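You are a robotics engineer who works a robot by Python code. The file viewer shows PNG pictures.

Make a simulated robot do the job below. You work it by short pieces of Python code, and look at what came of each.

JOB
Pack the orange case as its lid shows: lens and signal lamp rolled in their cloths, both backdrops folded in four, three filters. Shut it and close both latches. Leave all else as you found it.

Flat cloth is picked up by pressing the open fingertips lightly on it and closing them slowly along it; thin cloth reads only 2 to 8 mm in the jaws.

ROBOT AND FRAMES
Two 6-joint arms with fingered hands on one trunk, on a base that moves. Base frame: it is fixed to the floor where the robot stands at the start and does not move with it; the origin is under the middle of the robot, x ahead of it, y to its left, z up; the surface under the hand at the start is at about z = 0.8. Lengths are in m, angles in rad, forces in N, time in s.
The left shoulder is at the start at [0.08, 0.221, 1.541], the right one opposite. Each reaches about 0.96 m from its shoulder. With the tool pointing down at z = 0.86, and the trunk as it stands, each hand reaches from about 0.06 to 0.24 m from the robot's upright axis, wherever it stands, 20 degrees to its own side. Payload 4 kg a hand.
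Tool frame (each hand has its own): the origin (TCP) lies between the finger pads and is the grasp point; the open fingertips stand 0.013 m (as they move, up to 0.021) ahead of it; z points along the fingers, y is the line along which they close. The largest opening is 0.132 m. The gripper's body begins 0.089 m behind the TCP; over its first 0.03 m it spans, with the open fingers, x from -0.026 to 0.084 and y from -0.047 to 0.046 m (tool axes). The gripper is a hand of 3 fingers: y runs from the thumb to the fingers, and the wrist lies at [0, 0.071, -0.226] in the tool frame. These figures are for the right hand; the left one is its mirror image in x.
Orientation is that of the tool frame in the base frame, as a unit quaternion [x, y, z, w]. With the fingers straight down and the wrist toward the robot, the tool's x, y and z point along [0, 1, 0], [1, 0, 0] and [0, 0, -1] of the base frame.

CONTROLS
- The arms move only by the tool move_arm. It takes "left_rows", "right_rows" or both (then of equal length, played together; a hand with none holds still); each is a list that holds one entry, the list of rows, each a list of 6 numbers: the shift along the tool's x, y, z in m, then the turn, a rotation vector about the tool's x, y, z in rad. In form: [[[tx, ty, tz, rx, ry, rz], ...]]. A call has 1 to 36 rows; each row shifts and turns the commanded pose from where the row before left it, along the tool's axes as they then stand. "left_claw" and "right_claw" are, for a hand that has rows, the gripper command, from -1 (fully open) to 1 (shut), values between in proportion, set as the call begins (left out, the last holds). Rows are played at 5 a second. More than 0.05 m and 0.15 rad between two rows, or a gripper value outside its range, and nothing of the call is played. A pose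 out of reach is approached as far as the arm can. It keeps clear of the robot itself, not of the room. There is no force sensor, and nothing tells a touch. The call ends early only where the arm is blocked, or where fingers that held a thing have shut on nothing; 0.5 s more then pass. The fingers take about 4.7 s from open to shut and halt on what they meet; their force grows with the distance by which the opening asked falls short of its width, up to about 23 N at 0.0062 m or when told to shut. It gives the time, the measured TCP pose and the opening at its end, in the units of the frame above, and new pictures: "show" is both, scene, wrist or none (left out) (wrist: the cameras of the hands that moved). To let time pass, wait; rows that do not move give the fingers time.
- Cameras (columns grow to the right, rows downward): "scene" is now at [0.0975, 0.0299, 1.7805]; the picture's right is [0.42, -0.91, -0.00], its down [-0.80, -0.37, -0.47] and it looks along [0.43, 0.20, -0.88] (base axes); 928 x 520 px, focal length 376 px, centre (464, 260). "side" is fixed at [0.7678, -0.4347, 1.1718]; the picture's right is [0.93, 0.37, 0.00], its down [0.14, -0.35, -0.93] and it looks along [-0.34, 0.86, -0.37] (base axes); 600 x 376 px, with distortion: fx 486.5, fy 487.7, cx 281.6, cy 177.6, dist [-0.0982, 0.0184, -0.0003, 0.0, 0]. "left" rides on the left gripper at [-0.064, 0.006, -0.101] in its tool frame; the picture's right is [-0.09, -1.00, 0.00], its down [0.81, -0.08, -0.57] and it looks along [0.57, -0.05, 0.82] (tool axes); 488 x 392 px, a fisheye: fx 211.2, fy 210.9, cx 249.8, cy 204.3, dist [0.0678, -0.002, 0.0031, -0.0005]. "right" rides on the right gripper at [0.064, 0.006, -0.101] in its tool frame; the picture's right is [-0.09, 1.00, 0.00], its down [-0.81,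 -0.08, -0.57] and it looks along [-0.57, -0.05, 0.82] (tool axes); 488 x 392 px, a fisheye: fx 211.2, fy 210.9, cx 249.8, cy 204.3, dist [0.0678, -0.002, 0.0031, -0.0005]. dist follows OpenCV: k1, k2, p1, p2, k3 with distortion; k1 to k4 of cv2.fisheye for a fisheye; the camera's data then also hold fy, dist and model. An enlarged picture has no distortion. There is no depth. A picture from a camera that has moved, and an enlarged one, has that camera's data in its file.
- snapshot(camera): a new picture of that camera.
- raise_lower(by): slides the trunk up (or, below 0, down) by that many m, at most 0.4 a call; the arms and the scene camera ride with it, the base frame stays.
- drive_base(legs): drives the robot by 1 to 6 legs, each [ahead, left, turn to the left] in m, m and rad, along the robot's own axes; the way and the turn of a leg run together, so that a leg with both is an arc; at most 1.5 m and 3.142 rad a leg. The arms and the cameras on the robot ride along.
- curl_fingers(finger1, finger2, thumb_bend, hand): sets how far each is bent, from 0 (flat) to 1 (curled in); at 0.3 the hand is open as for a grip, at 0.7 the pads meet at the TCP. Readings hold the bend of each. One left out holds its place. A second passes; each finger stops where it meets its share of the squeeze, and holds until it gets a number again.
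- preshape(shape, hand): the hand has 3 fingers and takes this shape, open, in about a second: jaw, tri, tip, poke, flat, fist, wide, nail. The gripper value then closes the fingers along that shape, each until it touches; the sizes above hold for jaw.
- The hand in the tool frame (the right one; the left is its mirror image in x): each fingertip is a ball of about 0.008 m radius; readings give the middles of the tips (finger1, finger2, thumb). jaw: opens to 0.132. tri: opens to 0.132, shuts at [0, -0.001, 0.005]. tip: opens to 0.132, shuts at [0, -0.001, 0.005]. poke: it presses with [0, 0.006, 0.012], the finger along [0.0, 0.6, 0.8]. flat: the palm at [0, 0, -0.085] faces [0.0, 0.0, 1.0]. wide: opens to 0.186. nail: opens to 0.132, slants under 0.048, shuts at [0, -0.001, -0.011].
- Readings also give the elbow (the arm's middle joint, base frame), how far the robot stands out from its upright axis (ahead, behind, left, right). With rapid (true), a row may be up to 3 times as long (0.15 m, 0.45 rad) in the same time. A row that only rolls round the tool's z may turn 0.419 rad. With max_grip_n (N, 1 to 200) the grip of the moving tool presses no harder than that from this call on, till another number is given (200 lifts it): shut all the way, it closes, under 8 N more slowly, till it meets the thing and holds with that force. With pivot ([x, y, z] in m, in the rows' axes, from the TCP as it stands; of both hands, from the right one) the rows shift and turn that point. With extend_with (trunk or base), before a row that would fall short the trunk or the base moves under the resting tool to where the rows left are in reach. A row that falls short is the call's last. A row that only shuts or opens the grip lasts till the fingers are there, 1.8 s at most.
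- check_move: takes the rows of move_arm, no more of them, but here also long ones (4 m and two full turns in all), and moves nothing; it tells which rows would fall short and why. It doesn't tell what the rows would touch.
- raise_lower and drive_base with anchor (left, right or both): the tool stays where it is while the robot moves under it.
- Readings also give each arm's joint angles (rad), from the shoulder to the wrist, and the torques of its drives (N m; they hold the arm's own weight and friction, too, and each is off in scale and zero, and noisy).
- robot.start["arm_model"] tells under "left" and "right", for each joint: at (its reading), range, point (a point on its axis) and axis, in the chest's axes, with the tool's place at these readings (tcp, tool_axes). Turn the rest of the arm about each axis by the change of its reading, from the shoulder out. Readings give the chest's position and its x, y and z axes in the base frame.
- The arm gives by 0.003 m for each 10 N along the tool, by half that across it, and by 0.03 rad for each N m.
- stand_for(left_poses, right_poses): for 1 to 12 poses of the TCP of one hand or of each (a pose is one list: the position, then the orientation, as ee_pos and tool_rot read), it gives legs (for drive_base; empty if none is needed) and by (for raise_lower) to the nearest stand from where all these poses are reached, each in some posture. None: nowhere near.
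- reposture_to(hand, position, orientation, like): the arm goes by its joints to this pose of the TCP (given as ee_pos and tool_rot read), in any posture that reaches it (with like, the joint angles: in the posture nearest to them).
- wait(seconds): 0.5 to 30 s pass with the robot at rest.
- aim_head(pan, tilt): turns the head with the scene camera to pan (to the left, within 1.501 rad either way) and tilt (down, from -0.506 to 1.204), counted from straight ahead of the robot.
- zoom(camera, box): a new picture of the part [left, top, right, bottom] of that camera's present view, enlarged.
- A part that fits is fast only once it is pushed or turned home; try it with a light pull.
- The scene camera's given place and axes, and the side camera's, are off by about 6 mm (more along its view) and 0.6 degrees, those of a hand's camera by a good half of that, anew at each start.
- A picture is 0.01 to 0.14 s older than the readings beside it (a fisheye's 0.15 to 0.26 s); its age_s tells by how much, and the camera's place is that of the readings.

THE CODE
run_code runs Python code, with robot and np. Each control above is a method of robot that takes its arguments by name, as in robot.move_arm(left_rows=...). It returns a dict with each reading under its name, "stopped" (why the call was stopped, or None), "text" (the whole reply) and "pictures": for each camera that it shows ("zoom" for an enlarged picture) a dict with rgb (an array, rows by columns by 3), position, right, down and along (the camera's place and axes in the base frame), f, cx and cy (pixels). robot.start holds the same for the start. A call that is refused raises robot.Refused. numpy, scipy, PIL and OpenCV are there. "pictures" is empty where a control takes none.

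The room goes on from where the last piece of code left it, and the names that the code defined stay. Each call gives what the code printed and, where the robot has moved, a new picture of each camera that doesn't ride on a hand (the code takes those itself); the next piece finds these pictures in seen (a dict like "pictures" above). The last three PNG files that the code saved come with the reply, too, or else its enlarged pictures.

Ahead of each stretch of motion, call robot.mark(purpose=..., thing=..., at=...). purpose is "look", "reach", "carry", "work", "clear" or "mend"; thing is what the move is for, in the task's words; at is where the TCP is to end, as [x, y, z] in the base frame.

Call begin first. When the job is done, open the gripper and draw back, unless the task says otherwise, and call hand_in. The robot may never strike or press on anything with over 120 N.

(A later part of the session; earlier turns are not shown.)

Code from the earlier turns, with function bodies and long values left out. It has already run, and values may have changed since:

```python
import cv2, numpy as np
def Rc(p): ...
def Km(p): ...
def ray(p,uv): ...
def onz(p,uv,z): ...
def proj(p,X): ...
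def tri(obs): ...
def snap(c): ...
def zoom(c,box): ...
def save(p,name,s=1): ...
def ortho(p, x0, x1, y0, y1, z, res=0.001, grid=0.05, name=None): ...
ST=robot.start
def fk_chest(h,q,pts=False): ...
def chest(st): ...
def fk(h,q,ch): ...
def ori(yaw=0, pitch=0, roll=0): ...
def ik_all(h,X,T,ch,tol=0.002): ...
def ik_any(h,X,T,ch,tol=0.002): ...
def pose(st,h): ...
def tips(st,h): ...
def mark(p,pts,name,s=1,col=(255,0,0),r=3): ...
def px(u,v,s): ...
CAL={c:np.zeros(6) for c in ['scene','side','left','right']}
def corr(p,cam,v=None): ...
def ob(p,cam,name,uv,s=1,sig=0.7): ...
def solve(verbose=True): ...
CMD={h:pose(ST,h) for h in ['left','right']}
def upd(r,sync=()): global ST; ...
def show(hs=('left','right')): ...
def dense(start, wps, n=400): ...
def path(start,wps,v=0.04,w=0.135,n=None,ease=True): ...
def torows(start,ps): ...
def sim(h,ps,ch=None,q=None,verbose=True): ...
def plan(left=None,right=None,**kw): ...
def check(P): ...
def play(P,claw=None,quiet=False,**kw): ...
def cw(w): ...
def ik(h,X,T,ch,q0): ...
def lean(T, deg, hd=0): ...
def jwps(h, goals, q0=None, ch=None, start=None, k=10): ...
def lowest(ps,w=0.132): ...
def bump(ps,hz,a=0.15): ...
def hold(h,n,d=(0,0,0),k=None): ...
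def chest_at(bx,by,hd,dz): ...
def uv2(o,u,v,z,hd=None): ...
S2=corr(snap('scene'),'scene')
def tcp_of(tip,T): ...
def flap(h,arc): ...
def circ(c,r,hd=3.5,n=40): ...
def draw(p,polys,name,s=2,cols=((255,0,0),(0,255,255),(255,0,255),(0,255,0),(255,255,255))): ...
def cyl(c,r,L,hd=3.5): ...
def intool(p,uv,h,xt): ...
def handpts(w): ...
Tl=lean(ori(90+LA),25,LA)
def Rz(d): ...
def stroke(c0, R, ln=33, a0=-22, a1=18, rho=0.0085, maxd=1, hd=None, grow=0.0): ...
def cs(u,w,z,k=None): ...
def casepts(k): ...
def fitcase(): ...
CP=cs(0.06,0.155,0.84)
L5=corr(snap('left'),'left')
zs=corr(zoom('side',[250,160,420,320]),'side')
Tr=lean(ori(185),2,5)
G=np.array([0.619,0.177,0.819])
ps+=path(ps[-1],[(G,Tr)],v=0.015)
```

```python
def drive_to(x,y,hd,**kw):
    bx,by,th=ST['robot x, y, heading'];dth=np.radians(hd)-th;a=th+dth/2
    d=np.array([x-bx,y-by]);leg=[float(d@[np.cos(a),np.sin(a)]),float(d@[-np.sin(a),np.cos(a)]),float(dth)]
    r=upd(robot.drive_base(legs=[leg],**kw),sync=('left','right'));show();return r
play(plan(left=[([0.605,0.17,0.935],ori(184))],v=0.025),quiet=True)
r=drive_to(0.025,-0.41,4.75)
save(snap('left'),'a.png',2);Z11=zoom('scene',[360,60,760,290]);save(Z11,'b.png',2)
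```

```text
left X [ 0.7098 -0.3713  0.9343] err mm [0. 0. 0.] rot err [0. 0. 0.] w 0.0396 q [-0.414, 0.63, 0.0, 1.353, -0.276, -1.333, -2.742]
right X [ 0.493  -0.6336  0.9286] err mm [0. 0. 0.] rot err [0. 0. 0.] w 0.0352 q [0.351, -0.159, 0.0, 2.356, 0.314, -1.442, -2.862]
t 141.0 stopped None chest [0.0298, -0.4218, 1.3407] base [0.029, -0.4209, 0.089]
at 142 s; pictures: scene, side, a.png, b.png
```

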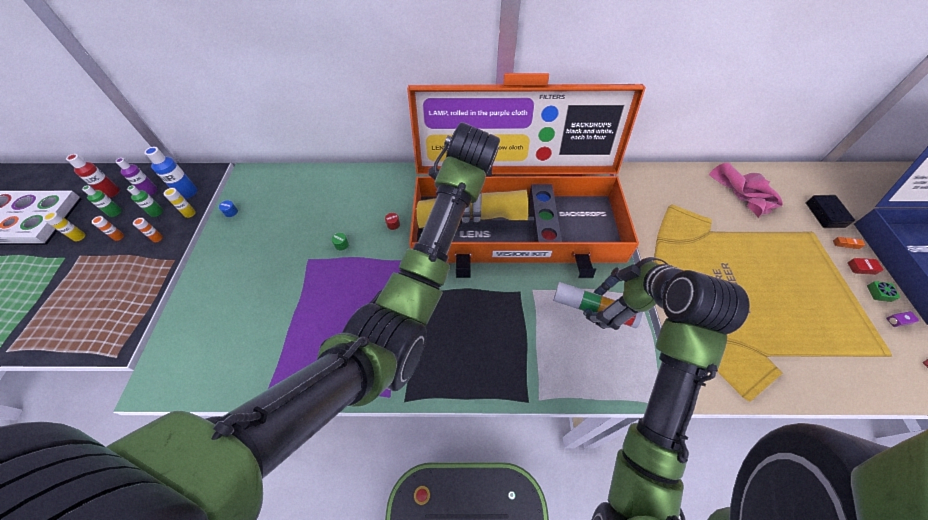

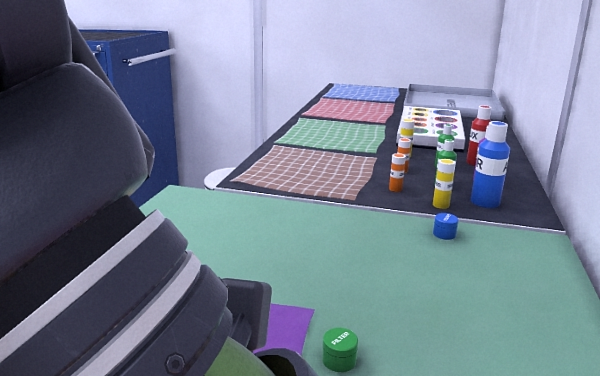

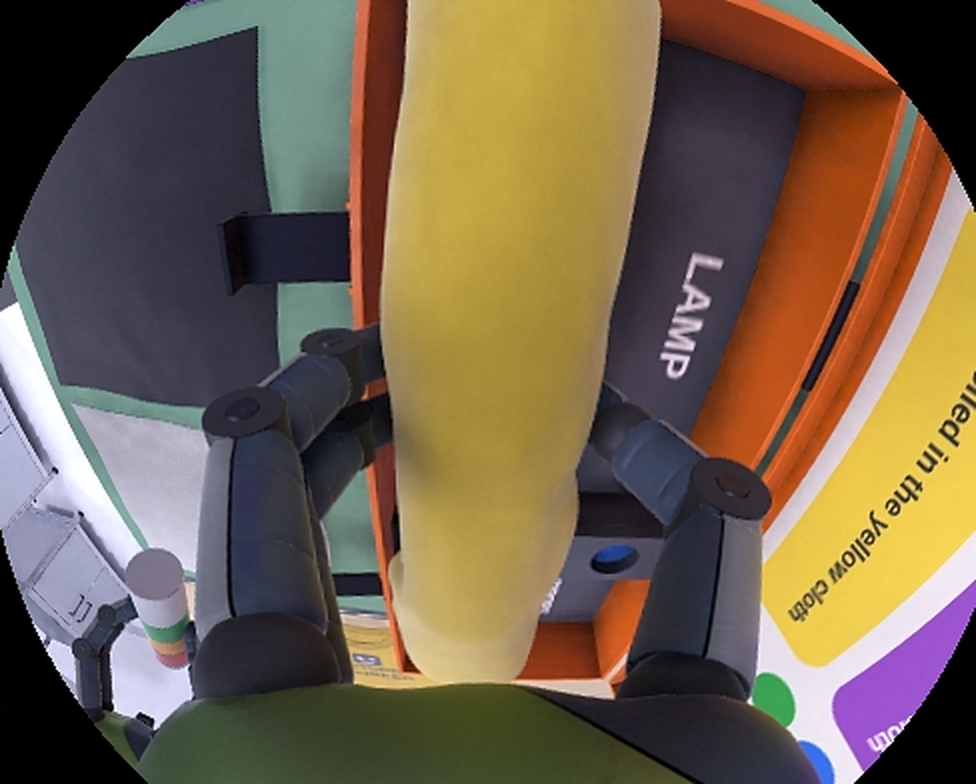

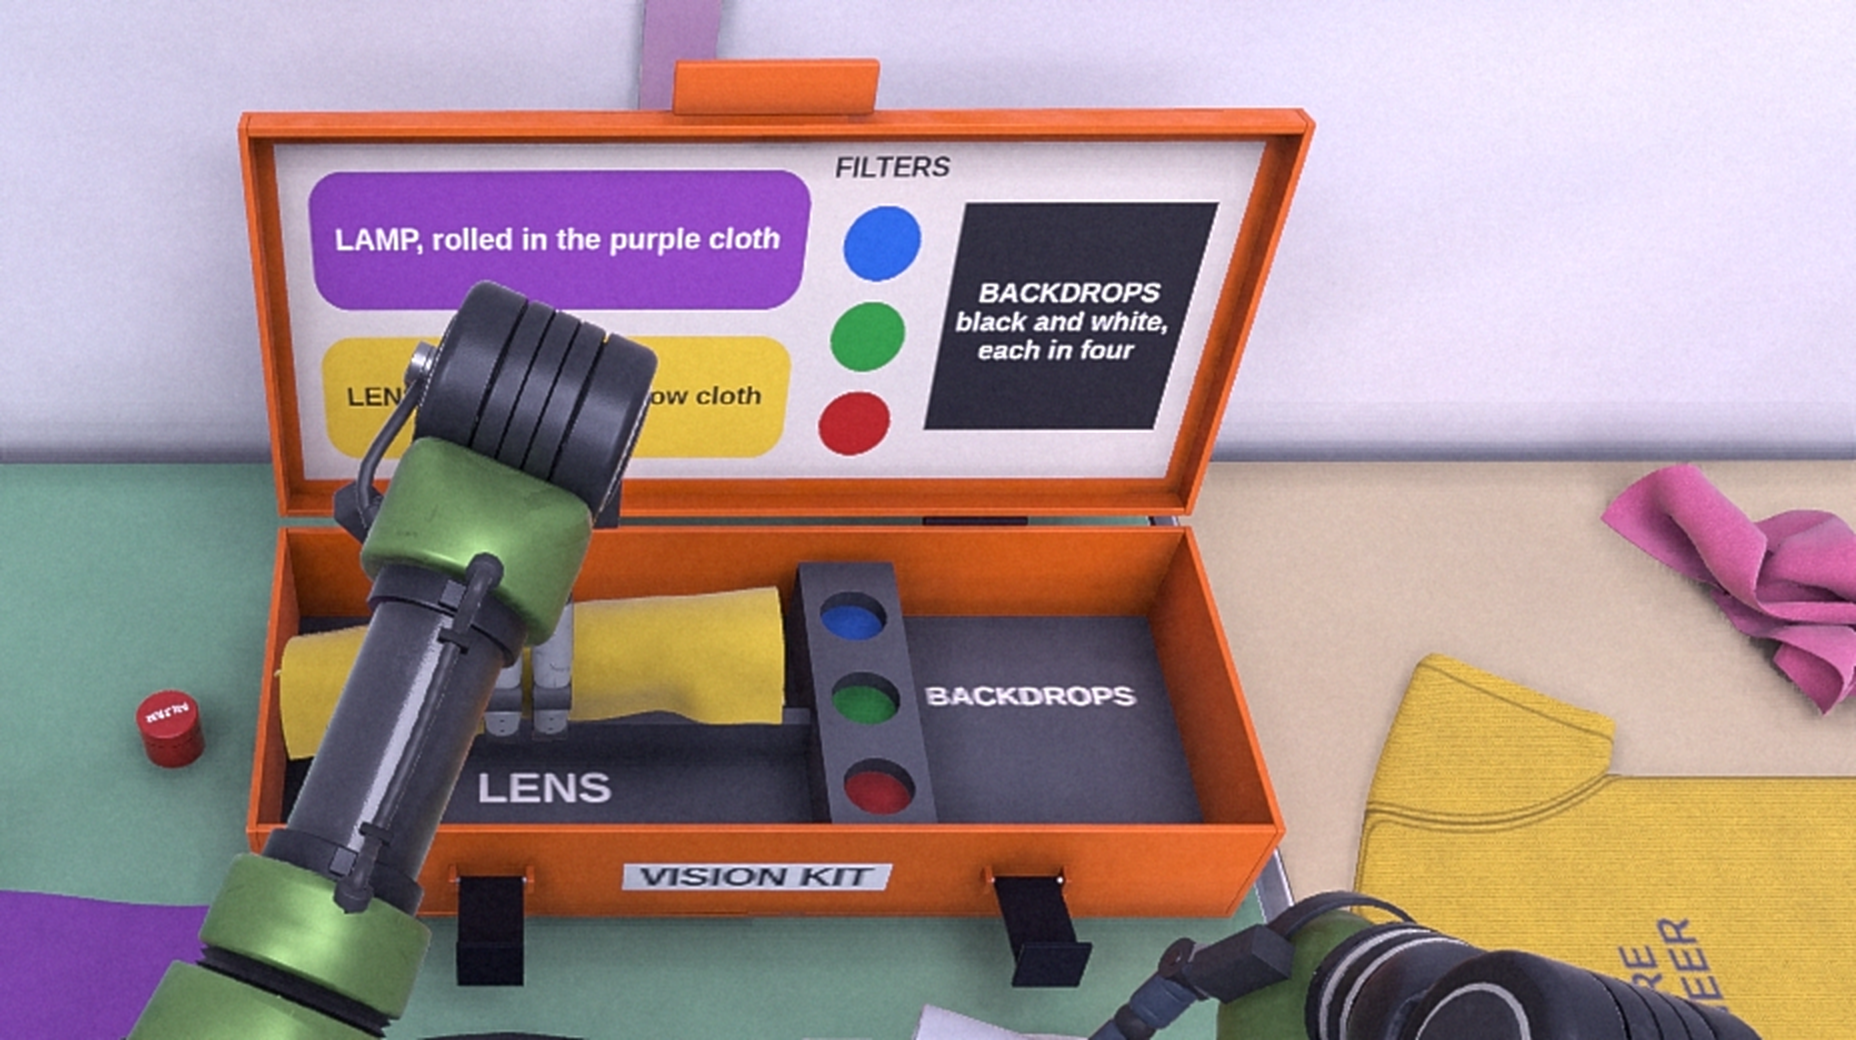

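```python
for n,uv in dict(cBL=(280,528),cBR=(1191,527),cFL=(247,833),cFR=(1285,831),cFRb=(1233,916),blkBL=(800,563),blkBR=(892,562),flBR=(1146,616),hB=(853,616),hG=(865,697),hR=(880,786),
   l1bl=(458,985),l1br=(523,985),l2bl=(1012,987),l2br=(1078,986),l2tr=(1092,943),l2tl=(1022,944),hg2r=(1027,521),redt=(168,714),tabL=(677,61),tabR=(879,59),lidTL=(243,114),wfl=(927,1005)).items(): ob(Z11,'scene',n,uv,2,1.0)
L6=snap('left')
for n,uv in dict(hg1l=(853,283),hg1r=(808,390),bfl=(257,27),hB=(614,557),bnr=(60,385),wnl=(72,402)).items(): ob(L6,'left',n,uv,2,0.8)
PTS=solve(False);print(CAL);CASE=fitcase();print({k:round(float(v),4) for k,v in CASE.items()})
def wire():
    k=CASE;L,D,H=k['L'],k['D'],k['H']
    def ln(*ps): return np.vstack([np.linspace(cs(*a),cs(*b),12) for a,b in zip(ps[:-1],ps[1:])])
    return [ln((0,0,H),(D,0,H),(D,L,H),(0,L,H),(0,0,H)),ln((k['u1'],0,k['zd']),(k['u1'],k['w1'],k['zd']),(k['u2'],k['w1'],k['zd']),(k['u2'],0,k['zd'])),ln((0,k['w1'],k['zb']),(D,k['w1'],k['zb']),(D,k['w2'],k['zb']),(0,k['w2'],k['zb'])),
            ln((.004,.004,k['zf']),(D-.004,.004,k['zf']),(D-.004,L-.004,k['zf']))]+[ln((k['lu'],k[a]-k['lhw'],k['lzb']),(k['lu'],k[a]+k['lhw'],k['lzb']),(k['lu'],k[a]+k['lhw'],k['lzt']),(k['lu'],k[a]-k['lhw'],k['lzt']),(k['lu'],k[a]-k['lhw'],k['lzb'])) for a in('lw1','lw2')]
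def tocs(X):
    a=np.radians(CASE['yaw']);d=np.array(X)-[CASE['x0'],CASE['y0'],0];return np.array([d[0]*np.cos(a)+d[1]*np.sin(a),d[0]*np.sin(a)-d[1]*np.cos(a),d[2]])
draw(corr(L6,'left'),[wire()],'a.png');Zc=corr(Z11,'scene');draw(Zc,[wire()],'b.png',1.5)
zc=ST['left_ee_pos'][2]+0.005
print([tocs(onz(Zc,px(*uv,2),zc)) for uv in [(285,640),(288,758),(778,588),(783,722)]],tocs(ST['left_ee_pos']))
```

```text
{'scene': array([ 0.0001, -0.    ,  0.0056, -0.002 , -0.0056,  0.0043]), 'side': array([-0.0026, -0.0007, -0.0005, -0.0046,  0.0054, -0.0018]), 'left': array([ 0.002 ,  0.0006, -0.0068,  0.003 ,  0.0001,  0.001 ]), 'right': array([ 0.0029, -0.0017, -0.0065, -0.001 , -0.0036, -0.0036])}
cost 83.21154262227263 91
{'x0': 0.6386, 'y0': -0.2341, 'yaw': 4.8785, 'L': 0.529, 'D': 0.2189, 'H': 0.8794, 'zf': 0.8098, 'w1': 0.3058, 'w2': 0.3605, 'zb': 0.8554, 'u1': 0.105, 'u2': 0.117, 'zd': 0.8378, 'hw': 0.3323, 'hu0': 0.0475, 'hdu': 0.0622, 'lw1': 0.1237, 'lw2': 0.4034, 'lu': -0.0672, 'lzb': 0.8409, 'lzt': 0.8742, 'lhw': 0.0166, 'hu': 0.2225, 'hz': 0.8811, 'hwa': 0.094, 'hwb': 0.155}
[array([0.0764, 0.0193, 0.9393]), array([-0.    ,  0.0264,  0.9393]), array([0.1121, 0.2724, 0.9393]), array([0.0222, 0.267 , 0.9393])] [0.0593 0.1428 0.9343]
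at 145 s; pictures: a.png, b.png
```

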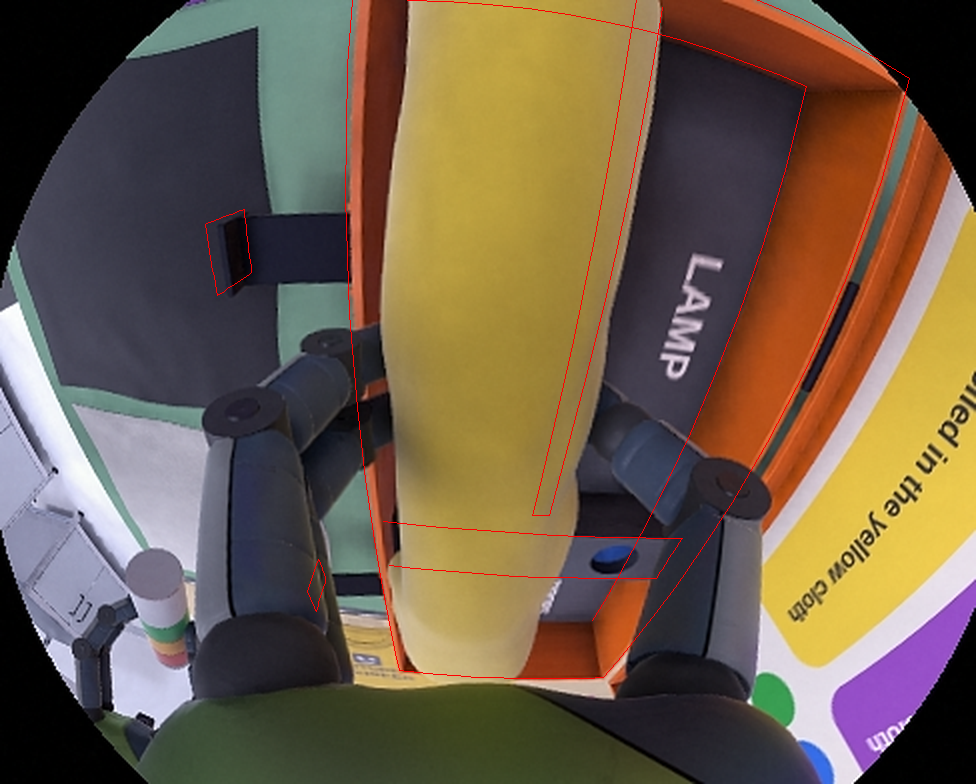

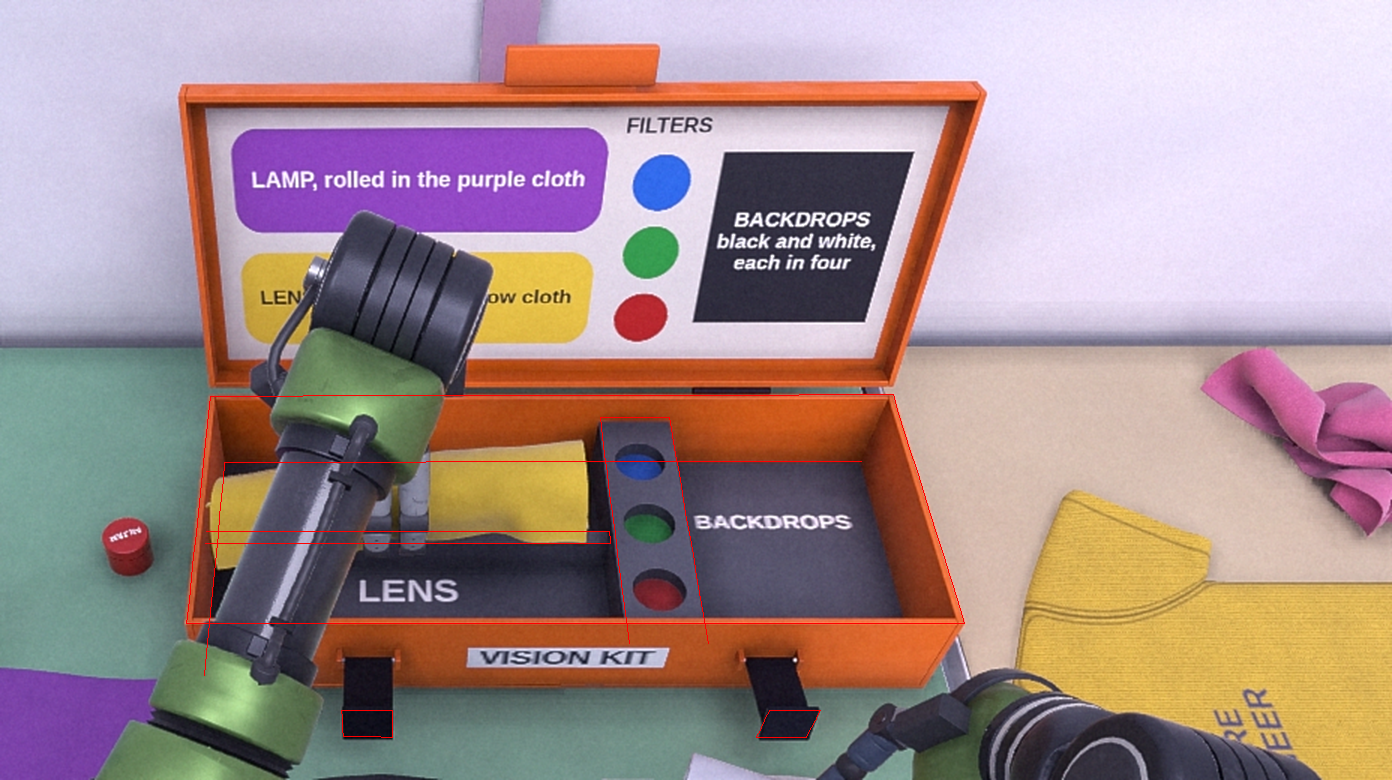

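```python
L6c=corr(L6,'left')
for n,uv,xt in [('f knuckle',(238,410),-0.023),('f dip',(330,342),-0.022),('t knuckle',(730,483),-0.012),('t dip',(622,428),0.0)]:
    print(n,intool(L6c,px(*uv,2),'left',xt))
print(ST['left_fingertips'])
```

```text
f knuckle [-0.023   0.0486 -0.0468]
f dip [-0.022   0.0406 -0.0151]
t knuckle [-0.012  -0.0535 -0.0457]
t dip [ 0.     -0.039  -0.0117]
[[-0.0122, 0.0297, 0.0067], [0.0119, 0.028, 0.0042], [0.0, -0.0252, 0.0031]]
at 145 s; pictures: none, as the robot has not moved
```

```python
Tp=lean(ori(182.5),-7,4.9)
P=plan(left=[(cs(0.063,0.150,0.89),Tp),(cs(0.061,0.151,0.86),Tp),(cs(0.058,0.151,0.835),Tp)],v=0.014)
check(P)
play(P);print(ST['left_joint torques'],tocs(ST['left_ee_pos']))
save(snap('left'),'a.png',2);save(zoom('scene',[390,160,590,280]),'b.png',1.5)
```

```text
left 9 rows; max err 0.0000 at 1 
 qmin [-0.41  0.65  0.    0.98 -0.26 -1.31 -2.78] qmax [-0.39  0.71  0.    1.3  -0.19 -1.12 -2.75] 
 qend [-0.4   0.68  0.    0.98 -0.2  -1.12 -2.75] lowest elbow [ 0.33 -0.28  1.06]
every row is in reach
left fingertips at the last pose, as now bent (base frame): [[0.679, -0.369, 0.833], [0.681, -0.392, 0.834], [0.734, -0.378, 0.829]]
left X [ 0.7093 -0.3785  0.8354] err mm [0.1 1.1 0.4] rot err [-0.002  0.004  0.   ] w 0.0396 q [-0.4, 0.674, 0.0, 1.004, -0.202, -1.136, -2.751]
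t 151.6 stopped None chest [0.0297, -0.4208, 1.3407] base [0.029, -0.4209, 0.089]
[-0.74, 16.39, 0.26, 5.96, -0.34, 0.27, -0.03] [0.0582 0.1499 0.8354]
at 152 s; pictures: scene, side, a.png, b.png
```

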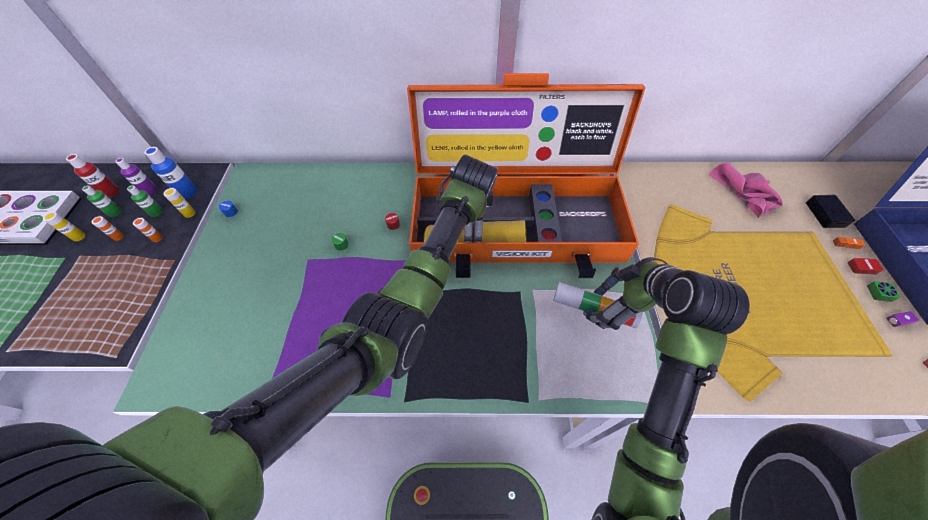

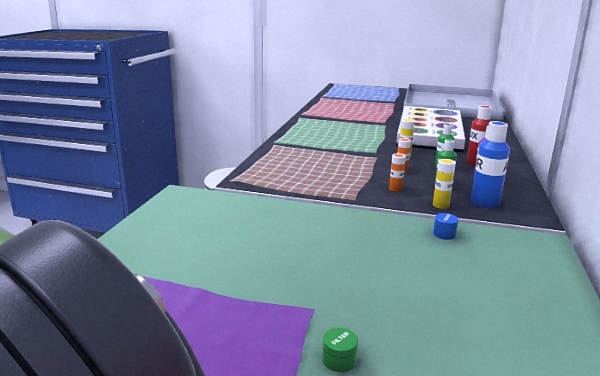

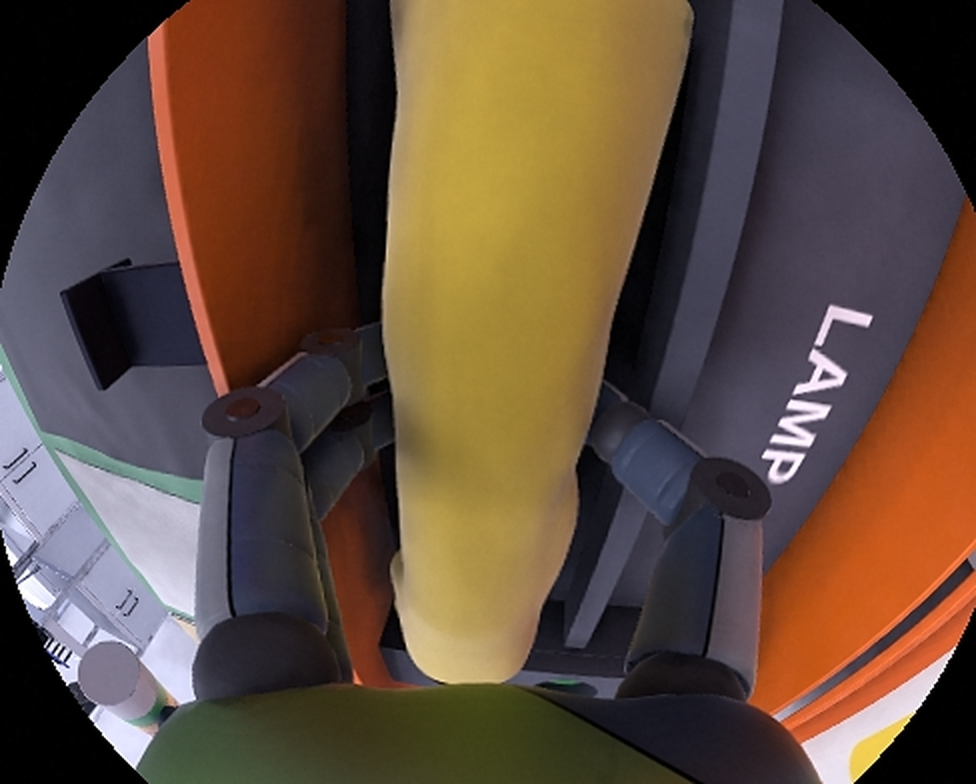

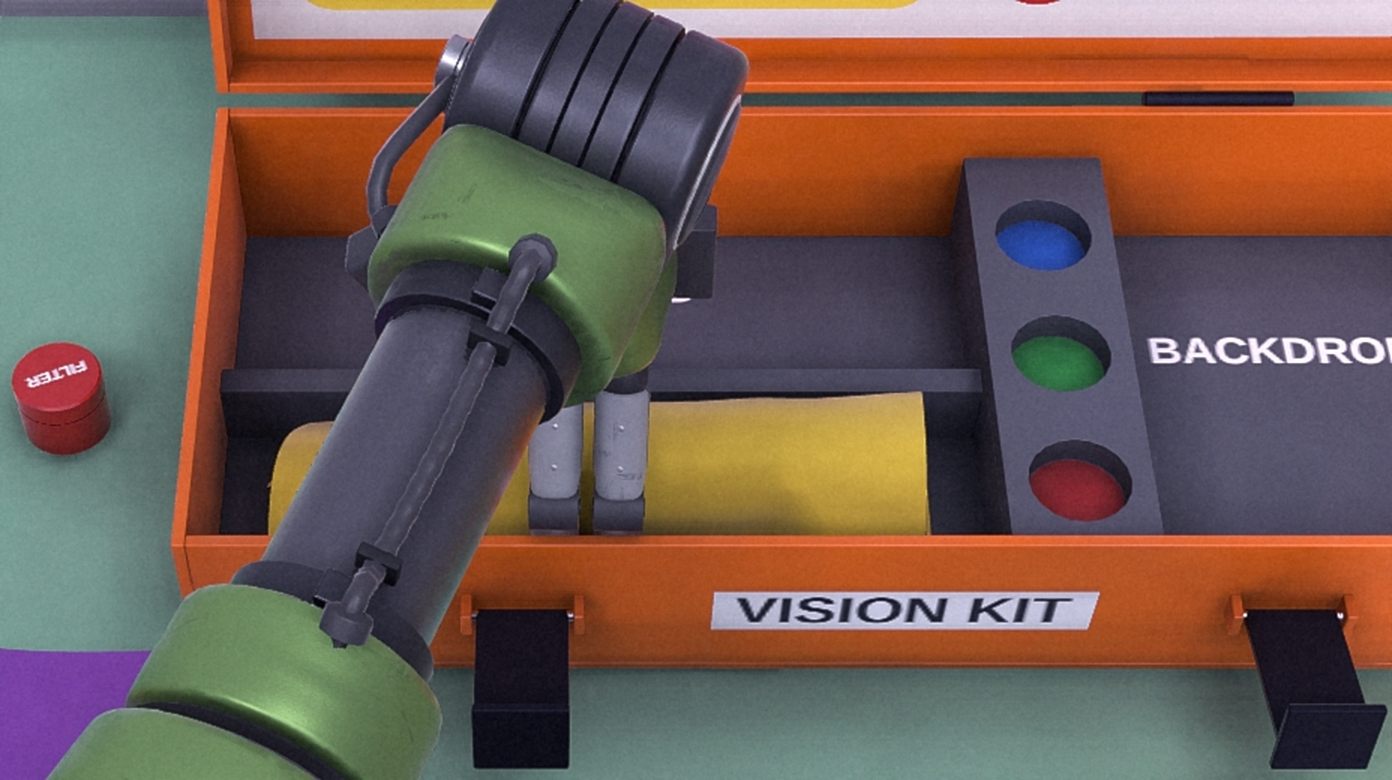

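```python
play({'left':[(cs(0.058,0.151,0.8325),Tp)]},quiet=True)
robot.mark(purpose='clear',thing='lens rolled in the yellow cloth',at=list(cs(0.06,0.151,0.93)))
play({'left':[(cs(0.058,0.151,0.8325),Tp)]*3+[(cs(0.059,0.151,0.838),Tp),(cs(0.062,0.151,0.844),Tp)]},claw=cw(0.053));print(ST['left_joint torques'])
save(snap('left'),'a.png',2)
play({'left':[(cs(0.065,0.151,0.849),Tp),(cs(0.066,0.151,0.856),Tp),(cs(0.067,0.151,0.866),Tp),(cs(0.067,0.151,0.88),Tp),(cs(0.065,0.151,0.90),Tp),(cs(0.06,0.151,0.92),Tp)]},claw=cw(0.066))
save(snap('left'),'c.png',2);save(zoom('scene',[390,160,590,280]),'b.png',1.5)
```

```text
left X [ 0.7129 -0.3787  0.8434] err mm [-0.3  0.5 -0.6] rot err [-0.004  0.014  0.   ] w 0.052 q [-0.398, 0.695, 0.0, 0.991, -0.195, -1.155, -2.758]
t 162.9 stopped None chest [0.0301, -0.4209, 1.3406] base [0.029, -0.4209, 0.089]
[-0.64, 17.06, 0.03, 5.74, -0.34, 0.18, -0.07]
left X [ 0.711  -0.3784  0.92  ] err mm [-0.2  1.   0. ] rot err [-0.002  0.001  0.   ] w 0.0676 q [-0.4, 0.709, 0.0, 1.187, -0.188, -1.351, -2.798]
t 164.7 stopped None chest [0.0294, -0.4208, 1.3407] base [0.0289, -0.4209, 0.089]
at 165 s; pictures: scene, side, a.png, c.png, b.png
```

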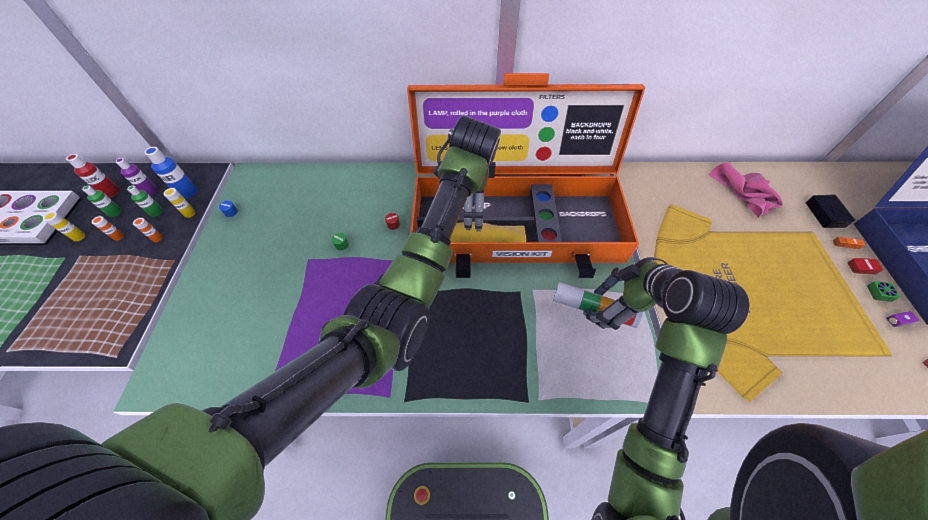

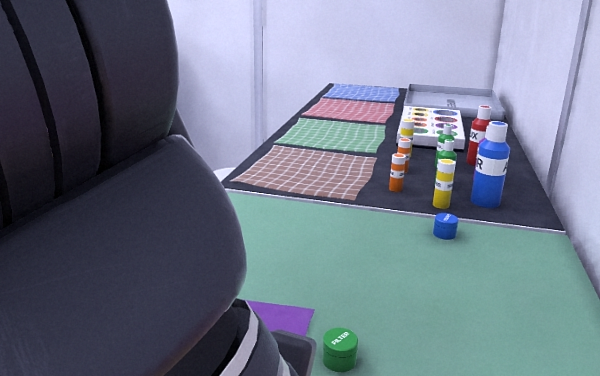

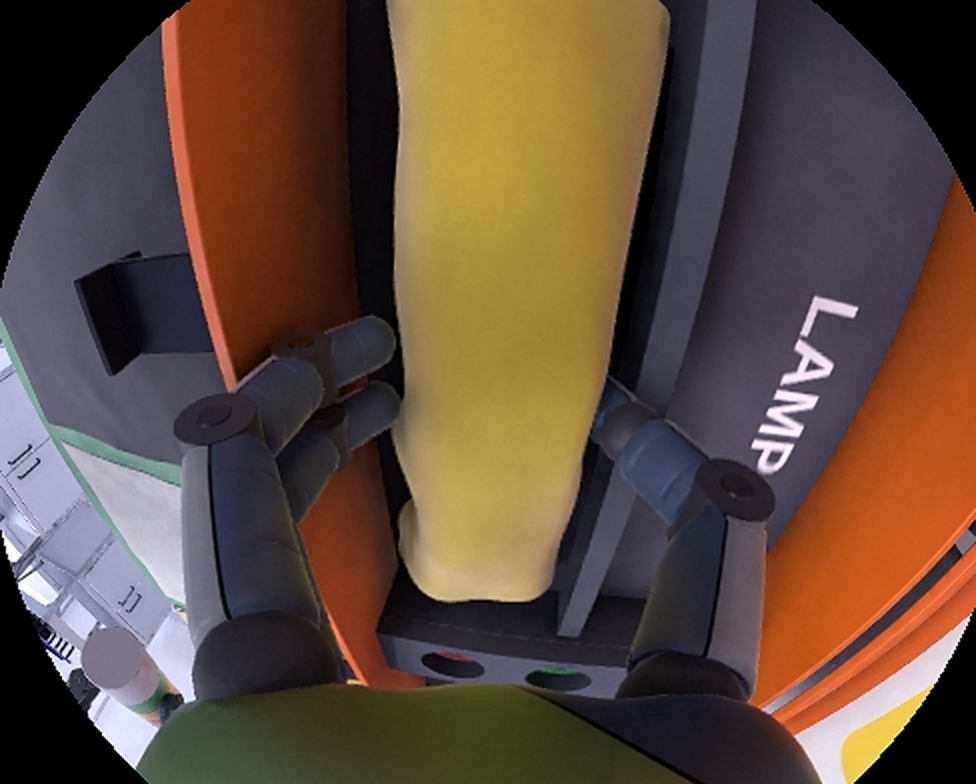

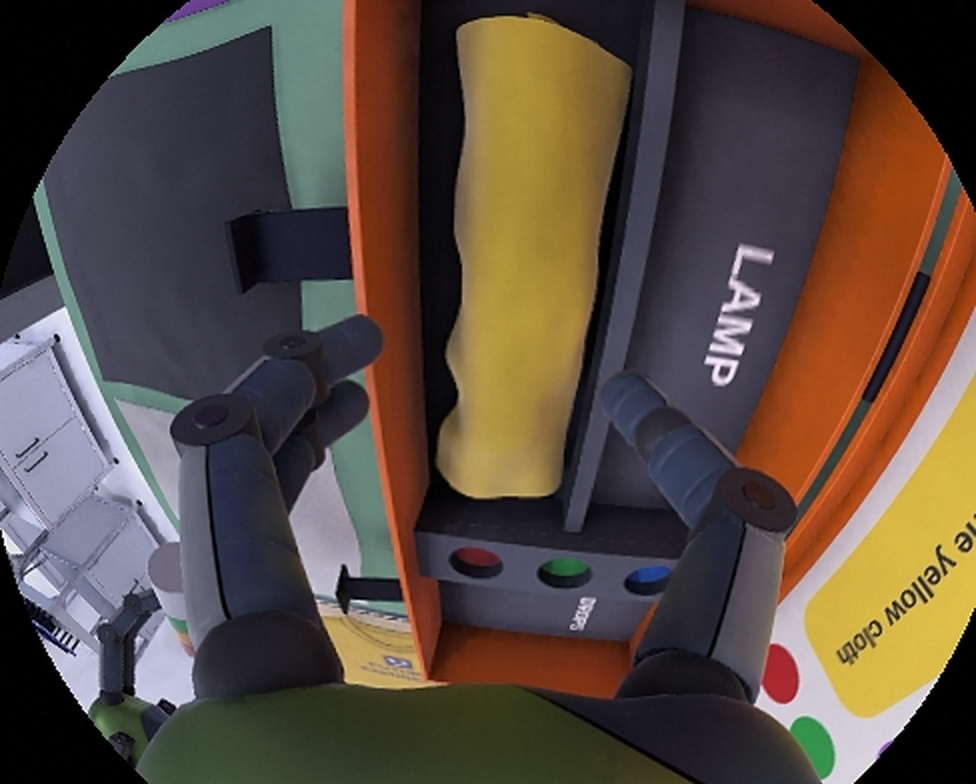

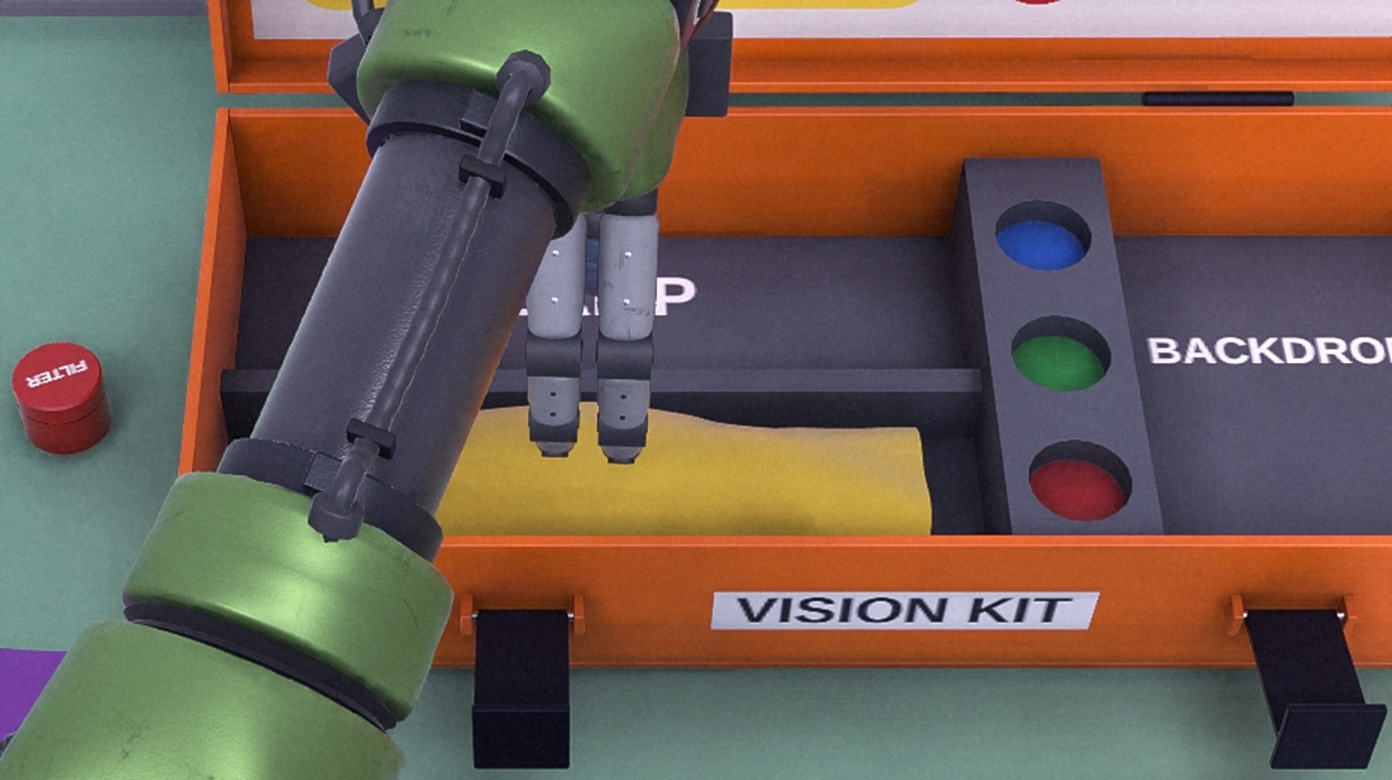

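```python
R5=corr(snap('right'),'right')
Xr,Trr=pose(ST,'right')
Xg=np.array([0.7136,0.1248,0.8246])
def to_grasp(p):
    q=dict(p);M=Tl@Trr.T
    q['position']=Xg+M@(np.array(p['position'])-Xr)
    for k in('right','down','along'): q[k]=M@np.array(p[k])
    return q
Rg=to_grasp(R5)
a=onz(Rg,px(452,132,2),0.8205);b=onz(Rg,px(510,484,2),0.8205);ang=np.degrees(np.arctan2(*(b-a)[[1,0]]));print(a,b,np.linalg.norm(b-a),ang)
d=(b-a)/np.linalg.norm(b-a);LC=a+d*0.08
draw(Rg,[cyl(LC,0.02,0.16,ang-90)],'a.png')
print('centre minus TCP',LC-Xg)
ortho(corr(S2,'scene',np.zeros(6)),0.26,0.70,-0.30,0.06,0.802,0.0005,name='b.png');
```

```text
[0.6371 0.1116 0.8205] [0.7993 0.1433 0.8205] 0.1653363432362913 11.052571758723774
centre minus TCP [ 0.002   0.0022 -0.0041]
at 165 s; pictures: a.png, b.png
```

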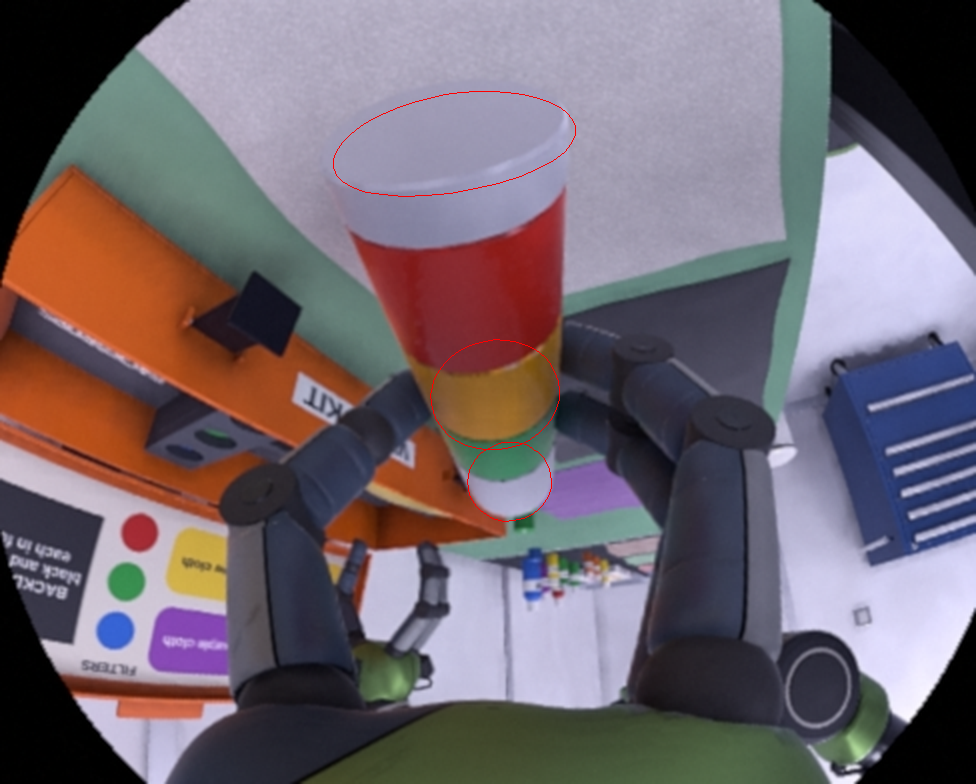

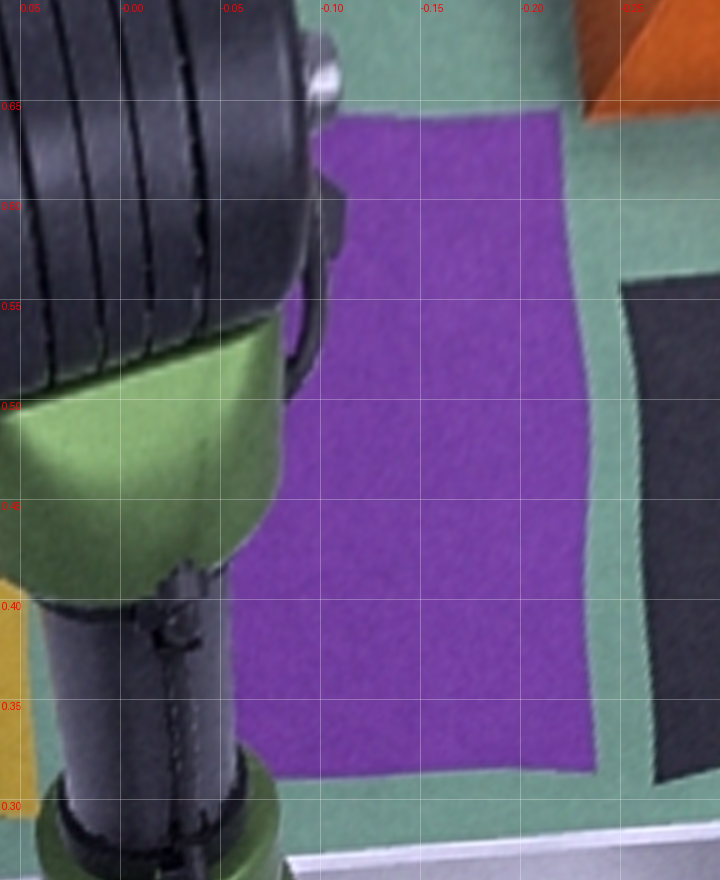

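```python
def rb(u,v,z):
    bx,by,th=ST['robot x, y, heading'];return uv2((bx,by),u,v,z,np.degrees(th))
def hdg(): return np.degrees(ST['robot x, y, heading'][2])
P=plan(left=[(rb(0.60,0.04,0.945),lean(ori(184),-3,5)),(rb(0.44,0.15,0.93),ori(188))],v=0.04)
for h in P: sim(h,P[h])
robot.mark(purpose='carry',thing='signal lamp',at=[0.435,-0.109,0.826])
play(P,claw=cw(0.038),quiet=True)
r=drive_to(-0.095,-0.138,3.5)
ortho(corr(zoom('scene',[390,220,560,380]),'scene'),0.26,0.70,-0.30,0.06,0.802,0.0005,name='b.png')
L7=corr(snap('left'),'left');ortho(L7,0.26,0.70,-0.30,0.06,0.802,0.0005,name='a.png');
```

```text
left 9 rows; max err 0.0000 at 5 
 qmin [-0.39 -0.06  0.    1.28 -0.21 -1.62 -2.92] qmax [-0.25  0.66  0.    2.32 -0.19 -1.39 -2.81] 
 qend [-0.25 -0.06  0.    2.32 -0.19 -1.59 -2.92] lowest elbow [ 0.1  -0.2   0.96]
left X [0.3301 0.0384 0.93  ] err mm [0. 0. 0.] rot err [0. 0. 0.] w 0.0368 q [-0.251, -0.061, 0.0, 2.334, -0.187, -1.599, -2.915]
right X [ 0.3588 -0.3627  0.9296] err mm [0. 0. 0.] rot err [0. 0. 0.] w 0.0352 q [0.349, -0.157, 0.0, 2.353, 0.312, -1.442, -2.861]
t 170.2 stopped None chest [-0.1003, -0.1381, 1.3407] base [-0.0982, -0.1373, 0.064]
at 170 s; pictures: scene, side, b.png, a.png
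```

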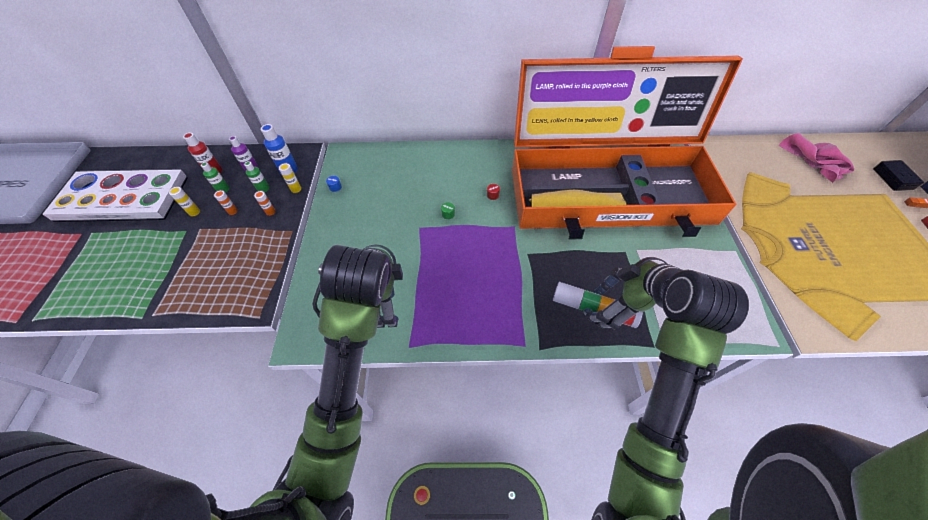

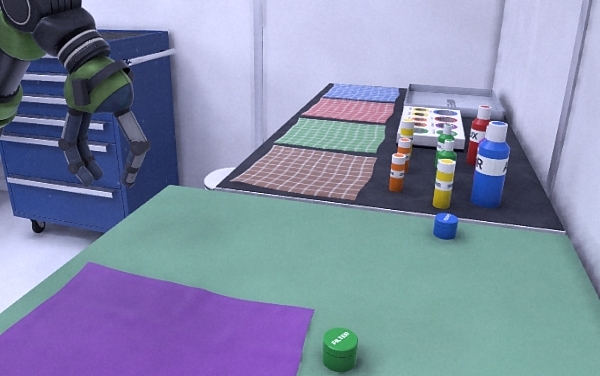

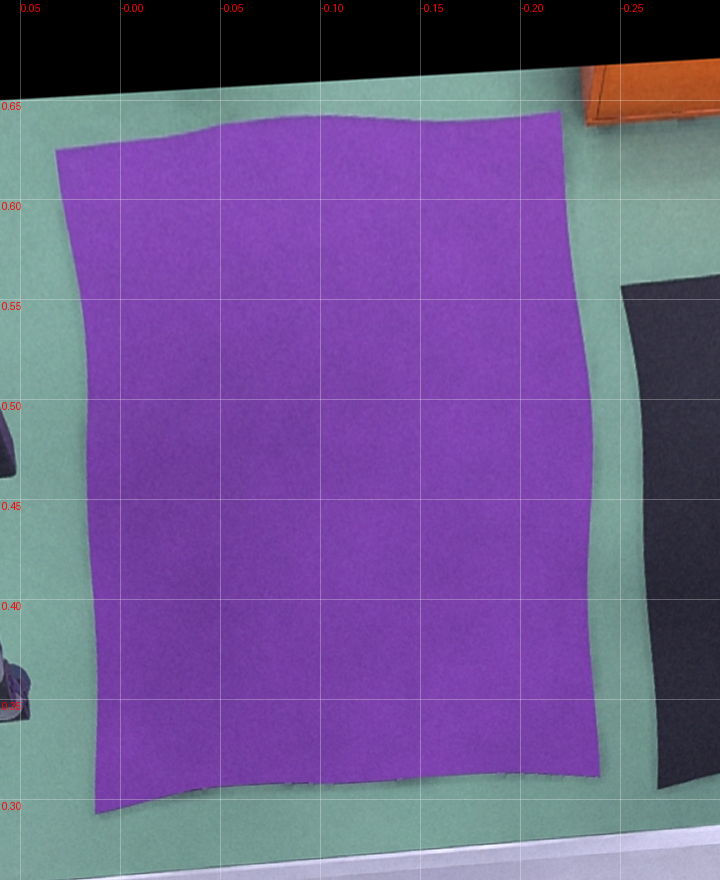

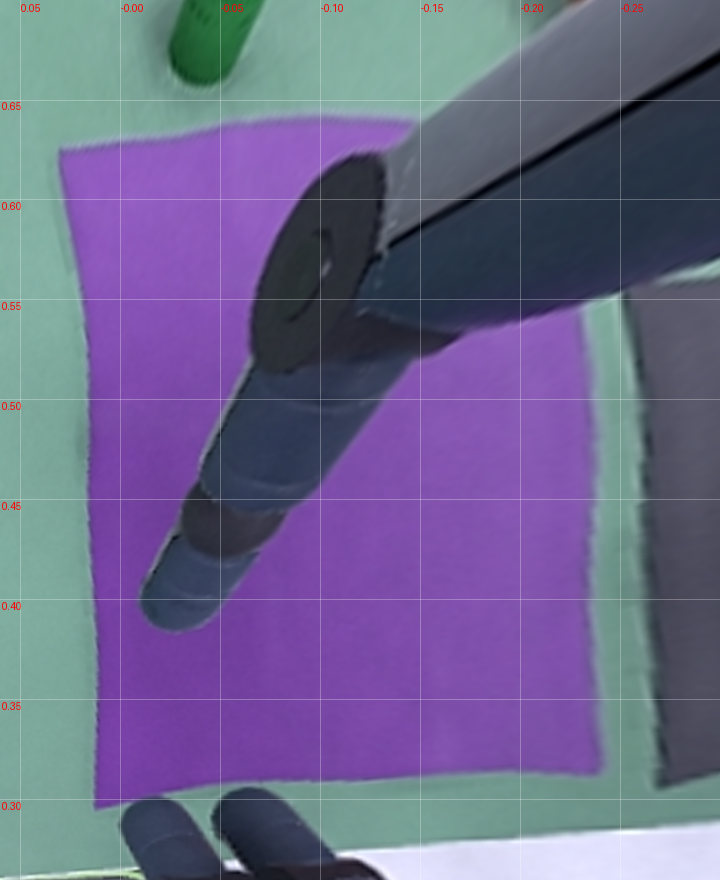

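```python
Tq=Rz(82.2)@Tl;Q=np.array([0.4335,-0.109,0.8255])
P=plan(right=[([0.42,-0.17,0.895],Rz(-4)@Tq),(Q+[0,-0.002,0.022],Tq),(Q,Tq)],v=0.03)
P['right']=P['right'][:-1]+[((P['right'][-2][0]+Q*2)/3,Tq),(Q,Tq)]
check(P)
play(P);print(ST['right_joint torques'])
save(snap('right'),'a.png',2);save(snap('left'),'b.png',2);save(zoom('side',[0,220,250,376]),'c.png',1.5)
```

```text
right 13 rows; max err 0.0000 at 12 
 qmin [-0.3  -0.14  0.    1.77  0.13 -1.43 -2.84] qmax [ 0.3   0.09  0.    2.33  0.29 -1.06 -2.68] 
 qend [-0.3   0.08  0.    1.77  0.14 -1.06 -2.7 ] lowest elbow [-0.01 -0.35  0.96]
every row is in reach
right fingertips at the last pose, as now bent (base frame): [[0.41, -0.121, 0.816], [0.409, -0.099, 0.826], [0.461, -0.107, 0.822]]
right X [ 0.4343 -0.1096  0.8255] err mm [ 0.8 -0.6  0. ] rot err [ 0.    -0.003  0.   ] w 0.0352 q [-0.304, 0.068, 0.0, 1.792, 0.134, -1.063, -2.695]
t 173.2 stopped None chest [-0.0993, -0.1386, 1.3407] base [-0.0982, -0.1373, 0.064]
[-0.6, 10.59, 0.41, 6.96, 0.07, 0.76, 0.02]
at 173 s; pictures: scene, side, a.png, b.png, c.png
```

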